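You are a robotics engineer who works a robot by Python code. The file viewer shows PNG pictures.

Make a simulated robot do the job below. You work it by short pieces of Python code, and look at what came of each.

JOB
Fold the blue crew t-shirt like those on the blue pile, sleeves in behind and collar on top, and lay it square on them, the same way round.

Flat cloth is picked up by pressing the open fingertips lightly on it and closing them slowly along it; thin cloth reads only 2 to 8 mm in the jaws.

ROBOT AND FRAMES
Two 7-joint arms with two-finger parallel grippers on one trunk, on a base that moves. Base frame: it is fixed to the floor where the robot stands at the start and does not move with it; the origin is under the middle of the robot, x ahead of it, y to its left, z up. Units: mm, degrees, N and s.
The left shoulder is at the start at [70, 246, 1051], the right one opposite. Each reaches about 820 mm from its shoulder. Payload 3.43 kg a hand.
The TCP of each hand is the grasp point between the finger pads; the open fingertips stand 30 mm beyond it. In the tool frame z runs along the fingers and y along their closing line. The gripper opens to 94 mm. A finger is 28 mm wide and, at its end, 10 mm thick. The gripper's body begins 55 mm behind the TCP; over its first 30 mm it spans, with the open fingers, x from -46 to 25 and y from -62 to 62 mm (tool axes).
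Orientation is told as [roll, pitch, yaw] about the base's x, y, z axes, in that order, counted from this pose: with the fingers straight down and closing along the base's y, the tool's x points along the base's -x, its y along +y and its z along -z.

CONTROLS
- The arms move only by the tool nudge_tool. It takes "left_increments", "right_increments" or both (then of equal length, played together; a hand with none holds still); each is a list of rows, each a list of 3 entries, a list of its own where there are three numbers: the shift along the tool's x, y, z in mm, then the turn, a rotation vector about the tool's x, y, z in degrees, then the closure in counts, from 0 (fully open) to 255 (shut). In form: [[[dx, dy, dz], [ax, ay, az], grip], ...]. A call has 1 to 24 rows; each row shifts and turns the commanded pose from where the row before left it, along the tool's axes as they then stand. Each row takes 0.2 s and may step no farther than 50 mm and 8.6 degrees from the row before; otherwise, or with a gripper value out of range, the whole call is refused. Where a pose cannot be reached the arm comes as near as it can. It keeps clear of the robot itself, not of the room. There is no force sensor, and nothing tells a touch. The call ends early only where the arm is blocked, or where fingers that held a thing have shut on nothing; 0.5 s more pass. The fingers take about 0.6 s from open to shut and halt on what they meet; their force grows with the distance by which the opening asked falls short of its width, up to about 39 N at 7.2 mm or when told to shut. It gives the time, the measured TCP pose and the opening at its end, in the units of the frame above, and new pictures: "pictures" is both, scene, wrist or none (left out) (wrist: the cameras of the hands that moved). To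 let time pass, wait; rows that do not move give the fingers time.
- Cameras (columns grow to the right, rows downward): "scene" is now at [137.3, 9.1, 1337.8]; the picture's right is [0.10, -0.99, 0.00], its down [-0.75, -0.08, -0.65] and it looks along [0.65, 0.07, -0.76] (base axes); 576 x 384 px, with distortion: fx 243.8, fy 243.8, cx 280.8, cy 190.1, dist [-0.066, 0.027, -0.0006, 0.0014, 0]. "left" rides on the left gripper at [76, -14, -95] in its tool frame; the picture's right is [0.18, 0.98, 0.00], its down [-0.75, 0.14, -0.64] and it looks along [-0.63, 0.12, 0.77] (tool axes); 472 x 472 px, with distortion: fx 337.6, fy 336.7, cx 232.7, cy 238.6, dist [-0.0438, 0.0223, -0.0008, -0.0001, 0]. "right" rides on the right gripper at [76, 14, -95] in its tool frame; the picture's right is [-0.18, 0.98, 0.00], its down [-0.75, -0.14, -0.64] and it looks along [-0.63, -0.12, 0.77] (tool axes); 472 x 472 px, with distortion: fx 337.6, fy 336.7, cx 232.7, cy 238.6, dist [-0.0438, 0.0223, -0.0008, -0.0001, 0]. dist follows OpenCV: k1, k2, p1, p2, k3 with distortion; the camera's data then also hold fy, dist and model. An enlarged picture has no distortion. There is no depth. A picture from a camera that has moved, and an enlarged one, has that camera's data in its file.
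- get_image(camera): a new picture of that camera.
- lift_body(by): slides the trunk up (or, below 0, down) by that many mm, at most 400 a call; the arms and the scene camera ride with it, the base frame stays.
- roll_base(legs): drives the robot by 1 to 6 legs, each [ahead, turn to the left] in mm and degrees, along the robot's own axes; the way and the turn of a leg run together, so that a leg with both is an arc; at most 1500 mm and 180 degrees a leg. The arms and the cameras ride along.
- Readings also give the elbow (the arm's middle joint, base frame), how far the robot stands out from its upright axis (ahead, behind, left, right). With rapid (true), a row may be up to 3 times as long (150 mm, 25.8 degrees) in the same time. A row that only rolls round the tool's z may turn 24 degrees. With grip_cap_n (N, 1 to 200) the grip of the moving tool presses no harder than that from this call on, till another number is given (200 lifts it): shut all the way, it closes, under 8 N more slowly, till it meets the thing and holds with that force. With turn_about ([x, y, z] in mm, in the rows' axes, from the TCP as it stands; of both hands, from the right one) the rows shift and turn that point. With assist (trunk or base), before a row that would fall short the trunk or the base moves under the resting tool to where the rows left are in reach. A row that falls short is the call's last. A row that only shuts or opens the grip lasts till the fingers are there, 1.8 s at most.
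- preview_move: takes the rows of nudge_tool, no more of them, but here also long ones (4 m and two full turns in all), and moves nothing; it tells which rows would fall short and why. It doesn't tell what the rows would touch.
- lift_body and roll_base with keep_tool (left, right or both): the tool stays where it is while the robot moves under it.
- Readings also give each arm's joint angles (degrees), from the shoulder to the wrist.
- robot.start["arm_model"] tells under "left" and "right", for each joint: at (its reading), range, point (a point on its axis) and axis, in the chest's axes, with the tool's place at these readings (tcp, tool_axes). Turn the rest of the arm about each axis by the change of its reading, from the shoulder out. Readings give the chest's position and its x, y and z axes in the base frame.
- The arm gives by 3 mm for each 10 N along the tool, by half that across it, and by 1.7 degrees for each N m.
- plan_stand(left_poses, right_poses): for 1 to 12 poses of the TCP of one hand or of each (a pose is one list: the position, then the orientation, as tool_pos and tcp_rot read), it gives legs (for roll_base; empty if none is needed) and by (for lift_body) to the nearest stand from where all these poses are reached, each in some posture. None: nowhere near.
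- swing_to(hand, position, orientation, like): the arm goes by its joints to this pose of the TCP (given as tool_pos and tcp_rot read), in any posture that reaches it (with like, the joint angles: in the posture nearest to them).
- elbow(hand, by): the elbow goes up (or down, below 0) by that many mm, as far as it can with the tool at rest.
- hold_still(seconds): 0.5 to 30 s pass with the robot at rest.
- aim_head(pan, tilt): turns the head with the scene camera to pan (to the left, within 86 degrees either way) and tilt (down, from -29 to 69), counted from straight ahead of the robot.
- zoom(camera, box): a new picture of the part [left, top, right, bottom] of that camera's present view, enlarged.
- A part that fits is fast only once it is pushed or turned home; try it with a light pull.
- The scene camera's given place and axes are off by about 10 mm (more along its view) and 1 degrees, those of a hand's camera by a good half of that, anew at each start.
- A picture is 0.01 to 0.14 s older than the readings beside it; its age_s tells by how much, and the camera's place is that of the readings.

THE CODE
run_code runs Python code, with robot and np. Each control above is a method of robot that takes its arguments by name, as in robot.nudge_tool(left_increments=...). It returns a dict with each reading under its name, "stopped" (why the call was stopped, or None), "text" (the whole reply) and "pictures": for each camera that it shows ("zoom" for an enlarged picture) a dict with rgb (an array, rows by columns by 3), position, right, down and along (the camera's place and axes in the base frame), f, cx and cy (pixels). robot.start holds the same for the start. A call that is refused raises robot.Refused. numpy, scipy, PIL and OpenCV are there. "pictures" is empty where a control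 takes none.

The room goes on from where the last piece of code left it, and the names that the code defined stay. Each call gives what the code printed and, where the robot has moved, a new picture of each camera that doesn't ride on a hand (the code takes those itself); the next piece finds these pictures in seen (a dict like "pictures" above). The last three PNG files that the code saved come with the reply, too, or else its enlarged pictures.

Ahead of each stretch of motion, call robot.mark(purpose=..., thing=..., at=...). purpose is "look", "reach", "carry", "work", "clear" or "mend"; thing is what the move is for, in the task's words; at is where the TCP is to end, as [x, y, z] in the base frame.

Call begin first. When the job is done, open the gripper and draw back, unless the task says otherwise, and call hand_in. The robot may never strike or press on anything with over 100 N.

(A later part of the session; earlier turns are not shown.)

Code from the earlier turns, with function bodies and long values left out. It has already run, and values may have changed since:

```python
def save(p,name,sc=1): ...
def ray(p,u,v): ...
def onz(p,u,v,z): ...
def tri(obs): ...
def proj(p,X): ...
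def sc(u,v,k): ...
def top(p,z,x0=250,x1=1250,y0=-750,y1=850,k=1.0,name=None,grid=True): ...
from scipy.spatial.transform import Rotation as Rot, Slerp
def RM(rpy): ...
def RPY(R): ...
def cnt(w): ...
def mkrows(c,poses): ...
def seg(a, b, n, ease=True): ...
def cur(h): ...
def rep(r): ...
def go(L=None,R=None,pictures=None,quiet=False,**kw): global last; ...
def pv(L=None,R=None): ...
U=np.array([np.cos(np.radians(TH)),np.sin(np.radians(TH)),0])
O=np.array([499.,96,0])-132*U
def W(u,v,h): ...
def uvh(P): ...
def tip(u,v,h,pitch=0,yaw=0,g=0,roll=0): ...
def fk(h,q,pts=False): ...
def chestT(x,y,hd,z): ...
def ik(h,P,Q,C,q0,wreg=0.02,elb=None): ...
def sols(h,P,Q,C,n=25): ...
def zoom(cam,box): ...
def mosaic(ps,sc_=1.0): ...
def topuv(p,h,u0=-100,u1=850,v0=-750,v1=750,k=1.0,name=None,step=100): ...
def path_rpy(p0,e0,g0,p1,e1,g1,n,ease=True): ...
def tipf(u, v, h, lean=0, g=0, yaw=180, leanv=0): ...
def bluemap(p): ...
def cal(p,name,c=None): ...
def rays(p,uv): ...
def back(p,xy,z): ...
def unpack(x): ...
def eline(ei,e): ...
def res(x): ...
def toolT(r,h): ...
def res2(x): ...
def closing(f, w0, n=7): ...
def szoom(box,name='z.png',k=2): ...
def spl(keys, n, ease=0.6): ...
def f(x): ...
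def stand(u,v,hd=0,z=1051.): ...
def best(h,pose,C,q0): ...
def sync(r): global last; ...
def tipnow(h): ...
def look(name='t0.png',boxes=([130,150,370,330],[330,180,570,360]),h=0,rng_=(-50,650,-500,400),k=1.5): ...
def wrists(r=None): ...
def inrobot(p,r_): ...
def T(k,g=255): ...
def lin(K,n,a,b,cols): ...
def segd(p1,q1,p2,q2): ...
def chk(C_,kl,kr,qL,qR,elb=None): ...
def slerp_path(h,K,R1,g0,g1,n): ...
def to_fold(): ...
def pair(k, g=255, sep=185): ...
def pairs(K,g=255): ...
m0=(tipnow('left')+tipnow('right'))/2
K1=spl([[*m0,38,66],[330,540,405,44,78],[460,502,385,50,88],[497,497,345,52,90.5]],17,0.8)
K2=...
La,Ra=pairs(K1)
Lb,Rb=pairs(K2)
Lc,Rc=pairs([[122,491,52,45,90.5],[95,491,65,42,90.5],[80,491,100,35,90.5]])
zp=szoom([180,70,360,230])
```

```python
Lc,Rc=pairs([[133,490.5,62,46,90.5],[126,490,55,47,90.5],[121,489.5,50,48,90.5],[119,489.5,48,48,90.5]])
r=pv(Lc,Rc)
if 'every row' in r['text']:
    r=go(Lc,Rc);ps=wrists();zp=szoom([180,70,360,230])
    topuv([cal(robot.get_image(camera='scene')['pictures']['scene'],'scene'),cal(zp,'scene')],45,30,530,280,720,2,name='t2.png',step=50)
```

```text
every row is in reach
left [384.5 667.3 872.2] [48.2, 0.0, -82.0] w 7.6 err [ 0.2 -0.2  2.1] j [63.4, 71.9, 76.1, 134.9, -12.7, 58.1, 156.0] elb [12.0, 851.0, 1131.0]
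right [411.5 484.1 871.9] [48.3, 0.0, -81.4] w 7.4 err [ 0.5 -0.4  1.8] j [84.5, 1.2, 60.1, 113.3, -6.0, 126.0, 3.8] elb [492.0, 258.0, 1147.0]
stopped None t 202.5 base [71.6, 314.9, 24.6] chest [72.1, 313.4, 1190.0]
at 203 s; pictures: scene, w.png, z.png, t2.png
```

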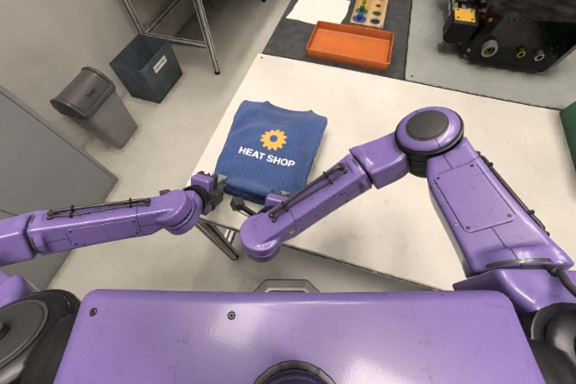

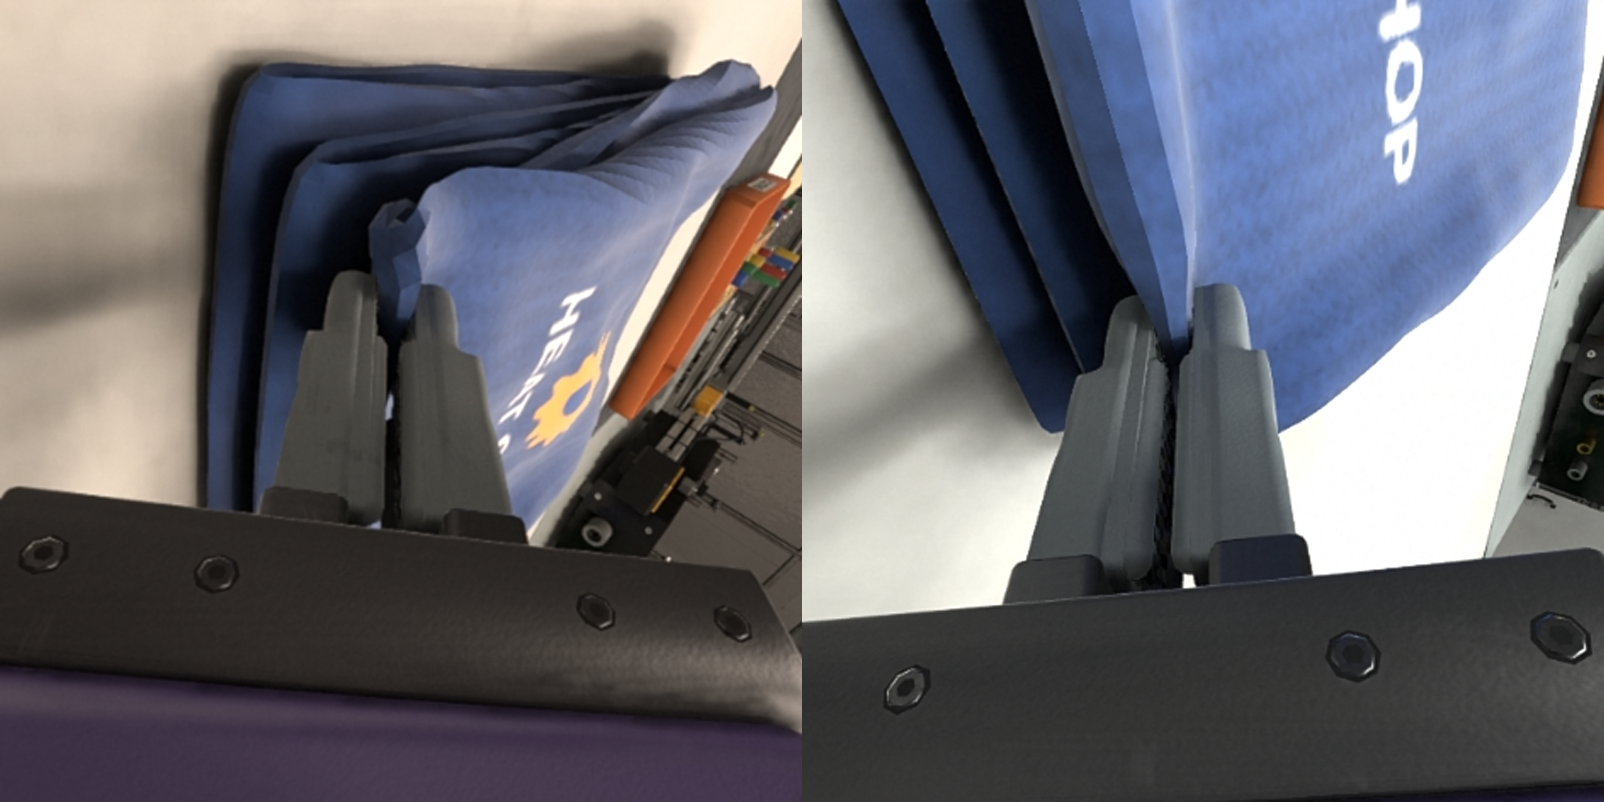

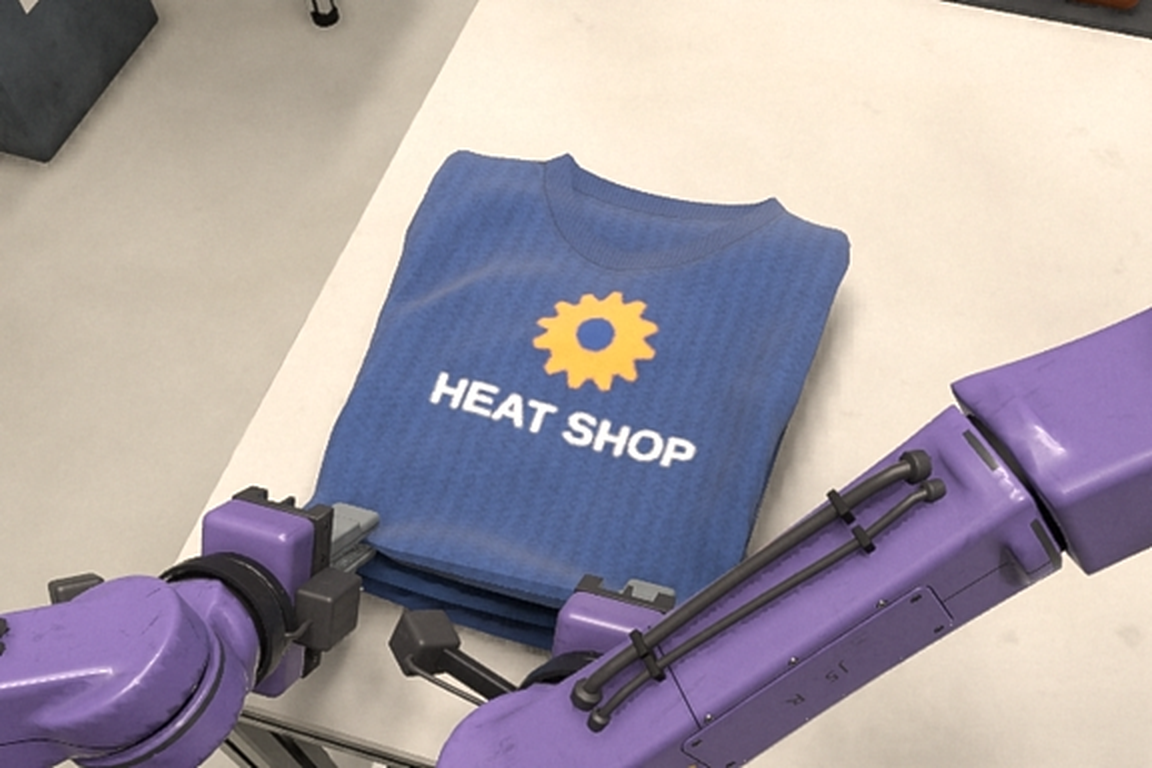

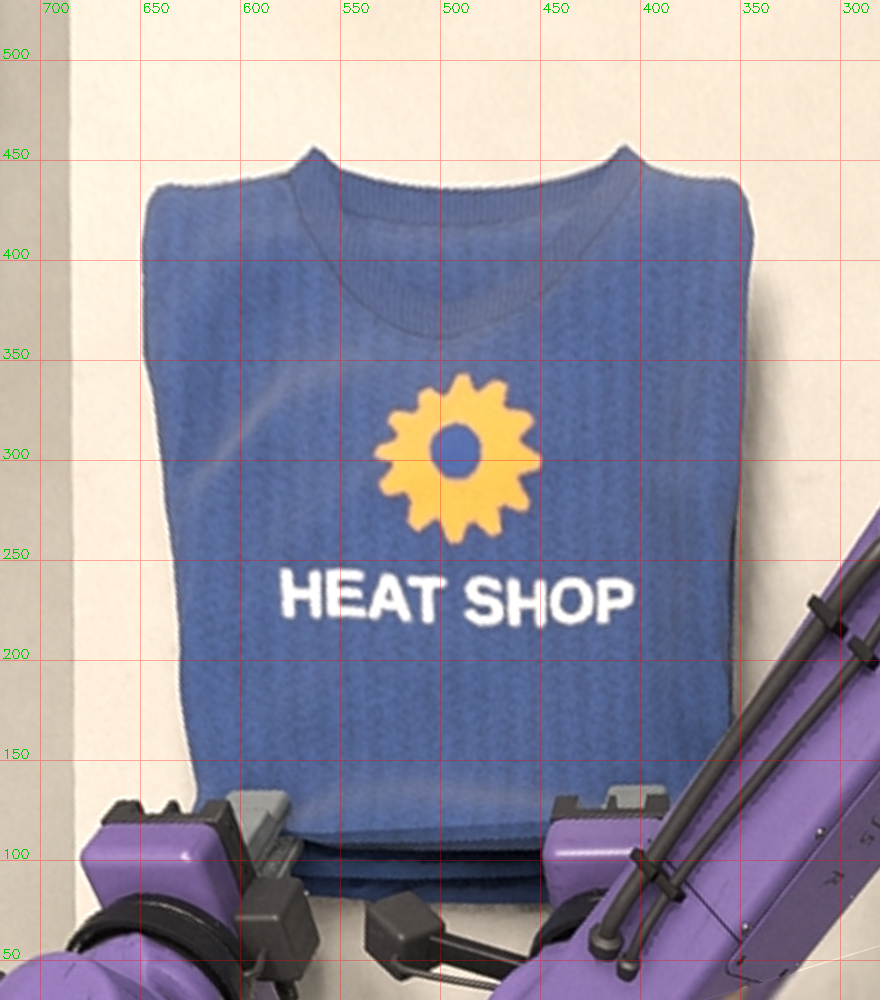

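```python
L=[];R=[]
for u,h,l,w in((119,51,48,0),(118,55,48,16),(116,58,48,21),(109,61,48,23),(99,66,47,26),(90,76,43,30),(85,94,35,36),(86,120,26,46),(92,150,18,60)):
    a,b=pair([u,489.5,h,l,90.5],255 if w==0 else cnt(w));L.append(a);R.append(b)
r=pv(L,R)
if 'every row' in r['text']:
    robot.mark(purpose='clear',thing='folded blue t-shirt on the pile',at=[float(x) for x in L[-1][0]])
    r=go(L,R);ps=wrists();zp=szoom([180,70,360,230])
    topuv([cal(robot.get_image(camera='scene')['pictures']['scene'],'scene'),cal(zp,'scene')],50,30,530,280,720,2,name='t2.png',step=50)
```

```text
every row is in reach
Traceback (most recent call last):
  File "code73", line 8, in <module>
    r=go(L,R);ps=wrists();zp=szoom([180,70,360,230])
  File "code5", line 37, in go
    r=robot.nudge_tool(**a,**kw);last=r
Refused: row 8 steps farther than a row can; nothing moved
at 203 s; pictures: scene
```

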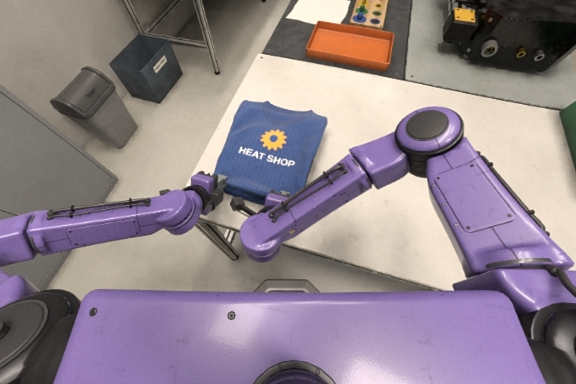

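```python
L=[];R=[]
for u,h,l,w in((119,51,48,0),(118,55,48,16),(116,58,48,21),(109,61,48,23),(99,66,47,26),(90,76,43,30),(85,94,35,36),(86,120,27,46),(92,150,19,60),(98,180,14,80),(102,200,12,94)):
    a,b=pair([u,489.5,h,l,90.5],255 if w==0 else (0 if w>=94 else cnt(w)));L.append(a);R.append(b)
print(pv(L,R))
print([x[-1] if len(x)>2 else None for x in L])
print(tipnow('left'),tipnow('right'))
```

```text
every row is in reach
{'stopped': None, 'text': 'every row is in reach', 'every row is in reach': '', 'pictures': {}}
[255, 212, 198, 193, 184, 174, 157, 130, 92, 38, 0]
[118.2 582.   48. ] [119.8 397.   48. ]
at 203 s; pictures: scene
```

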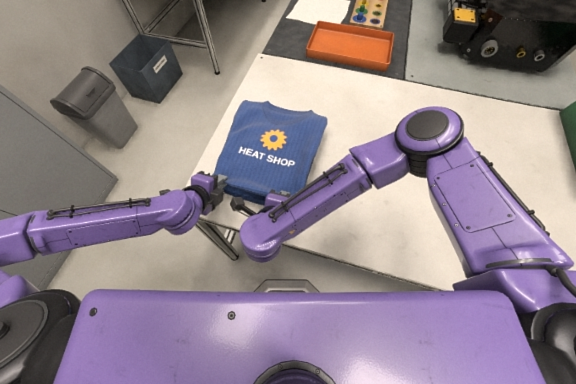

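```python
robot.mark(purpose='clear',thing='folded blue t-shirt on the pile',at=[float(x) for x in L[-1][0]])
r=go(L,R);wrists();zp=szoom([180,70,360,230])
topuv([cal(robot.get_image(camera='scene')['pictures']['scene'],'scene'),cal(zp,'scene')],50,30,530,280,720,2,name='t2.png',step=50)
```

```text
left [ 383.4  667.8 1031. ] [11.8, -0.2, -81.6] w 94.0 err [ 0.1  0.3 -0.3] j [93.0, 63.3, 91.8, 128.1, 53.4, 102.2, 106.8] elb [70.0, 855.0, 1200.0]
right [ 409.5  484.4 1030.9] [12.0, -0.2, -81.8] w 94.0 err [-0.5 -0.1 -0.4] j [86.6, 18.2, 97.1, 115.9, 33.3, 127.3, -22.9] elb [523.0, 183.0, 1177.0]
stopped None t 206.2 base [71.5, 314.9, 24.6] chest [72.1, 313.7, 1190.3]
at 206 s; pictures: scene, w.png, z.png, t2.png
```

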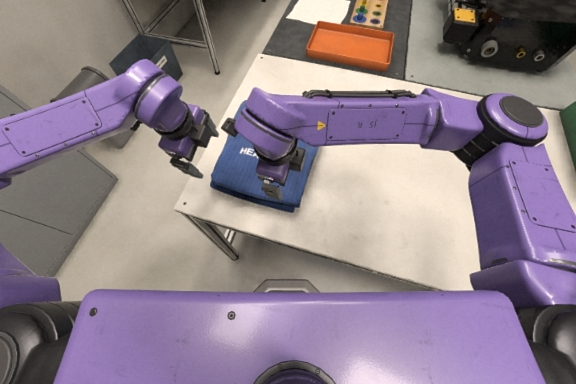

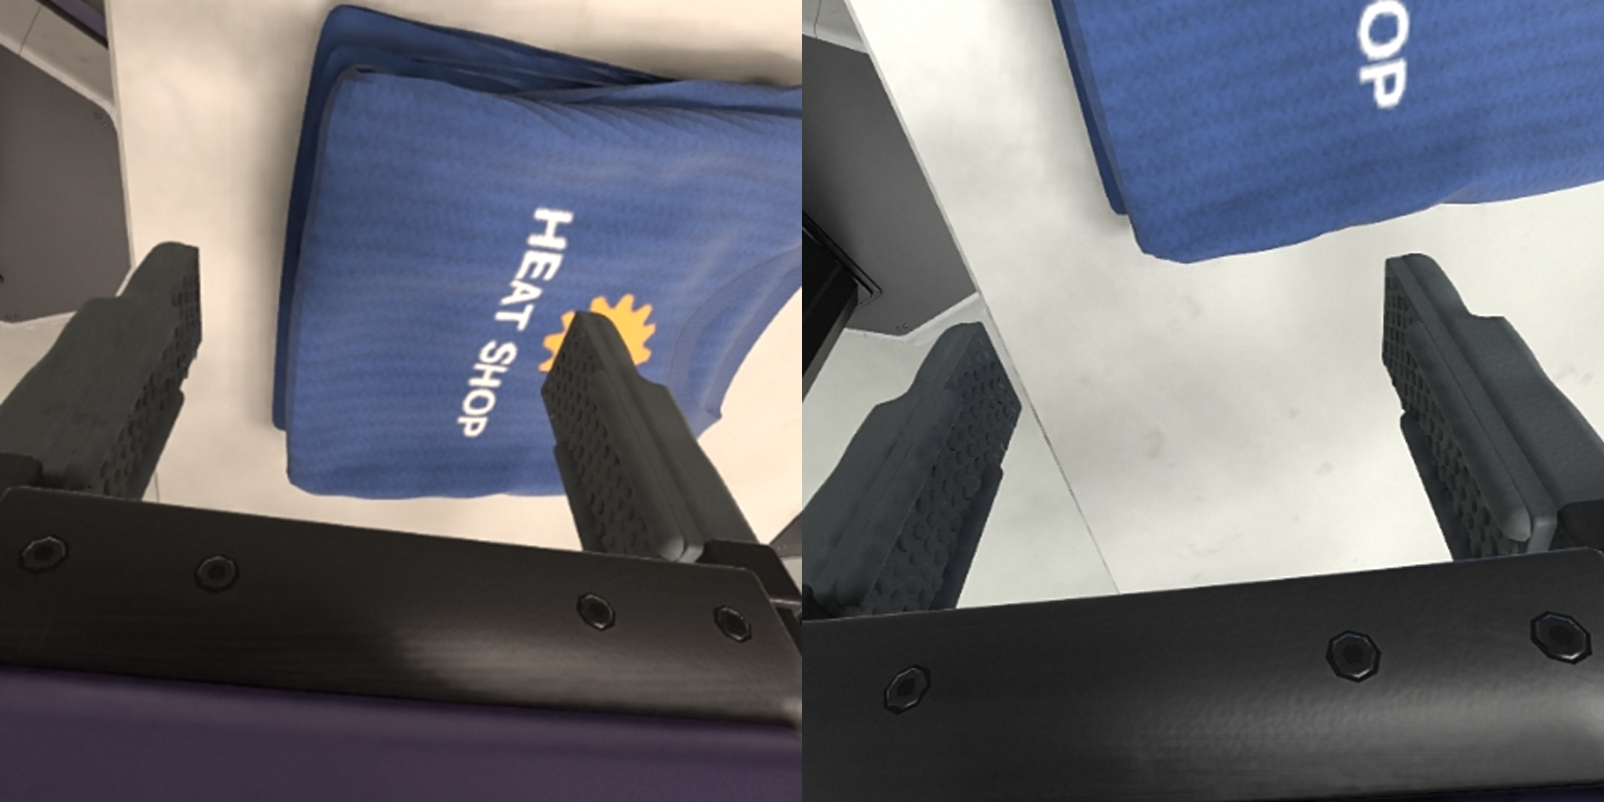

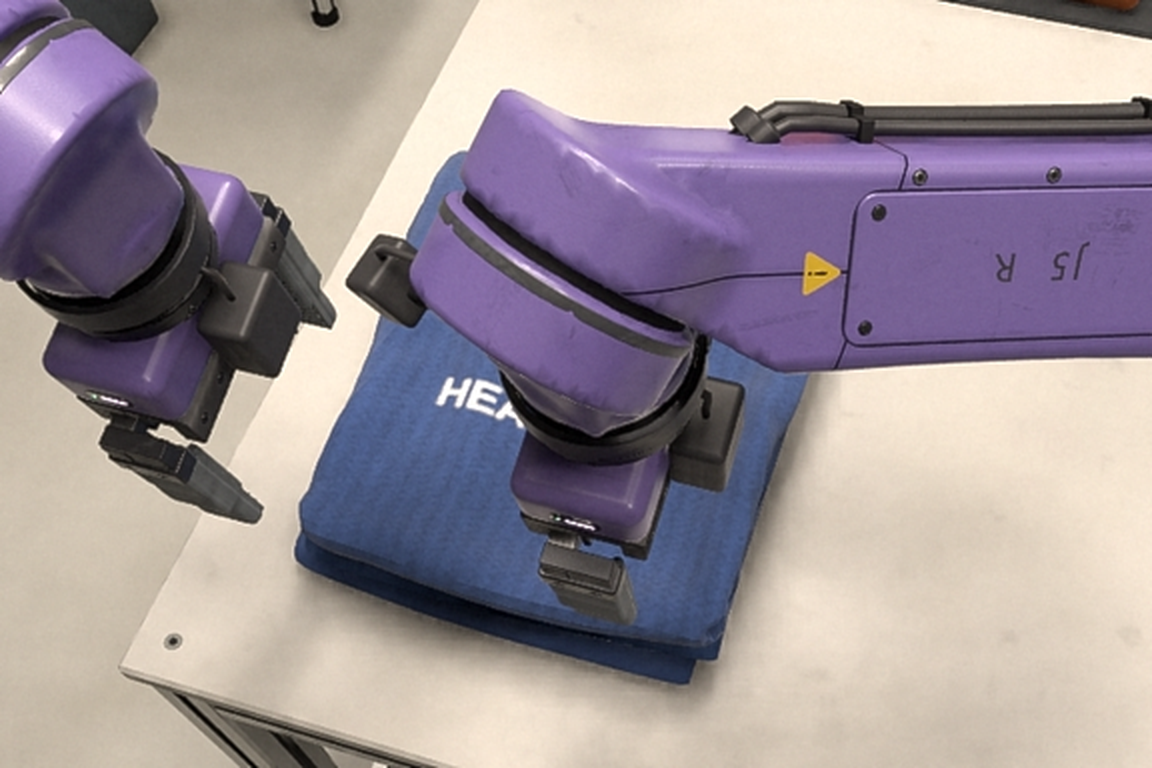

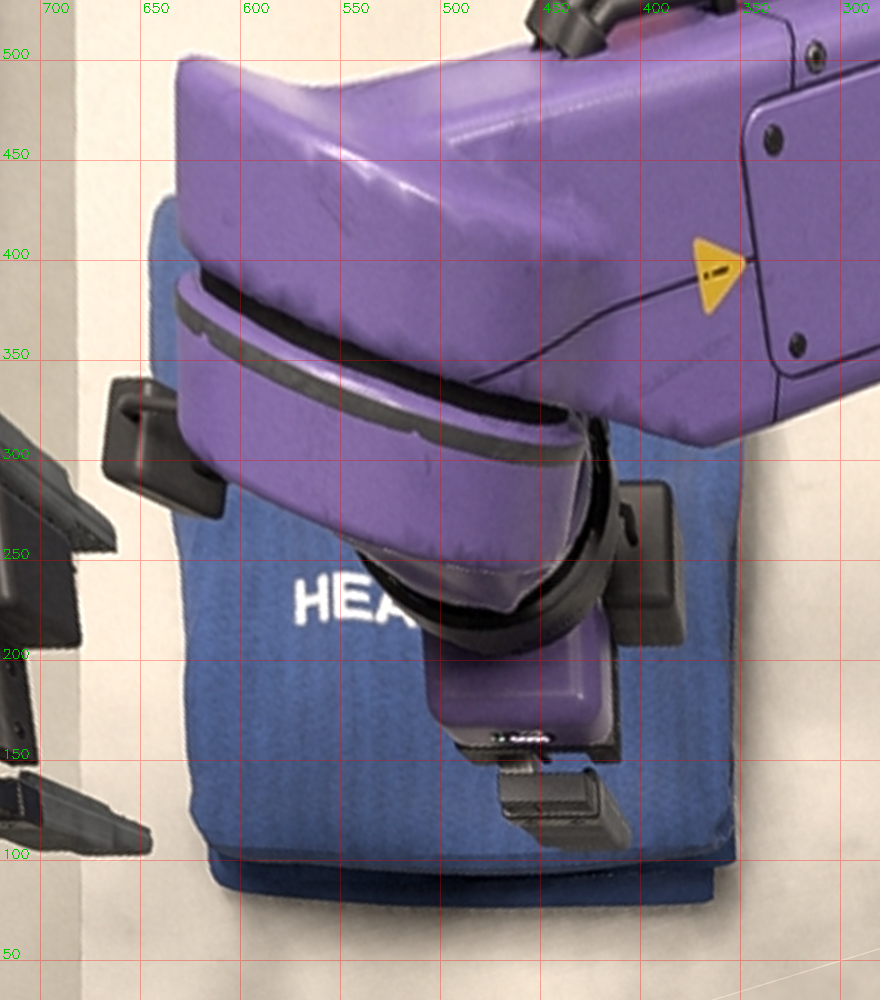

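```python
a=robot.zoom(camera='left',box=[140,0,472,200])['pictures']['zoom']['rgb']
b=robot.zoom(camera='left',box=[140,100,472,320])['pictures']['zoom']['rgb']
c=robot.zoom(camera='right',box=[130,0,472,200])['pictures']['zoom']['rgb']
from PIL import Image
Image.fromarray(a).save('a.png');Image.fromarray(b).save('b.png');Image.fromarray(c).save('c.png')
```

```text
at 206 s; pictures: a.png, b.png, c.png
```

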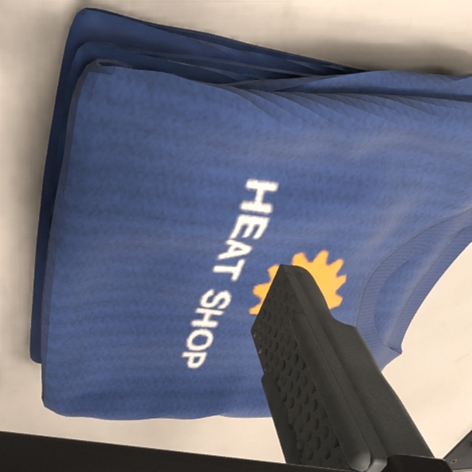

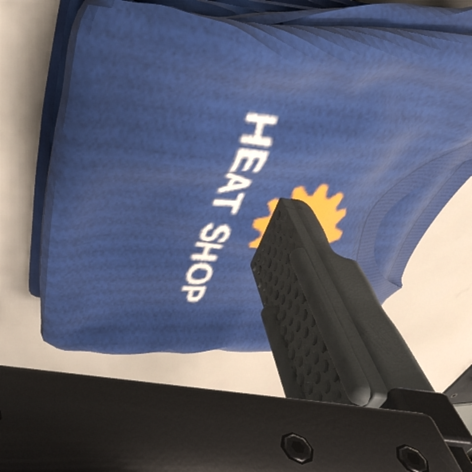

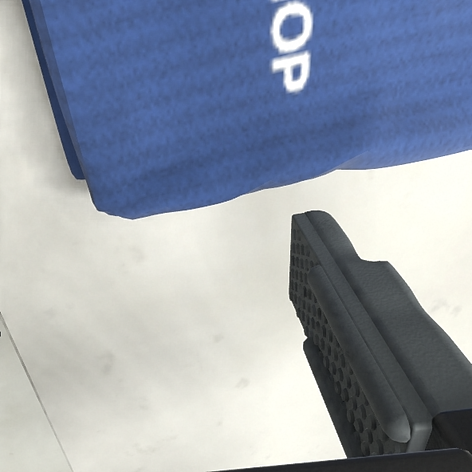

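Request:
hand_in()

```text
Handed in.
```

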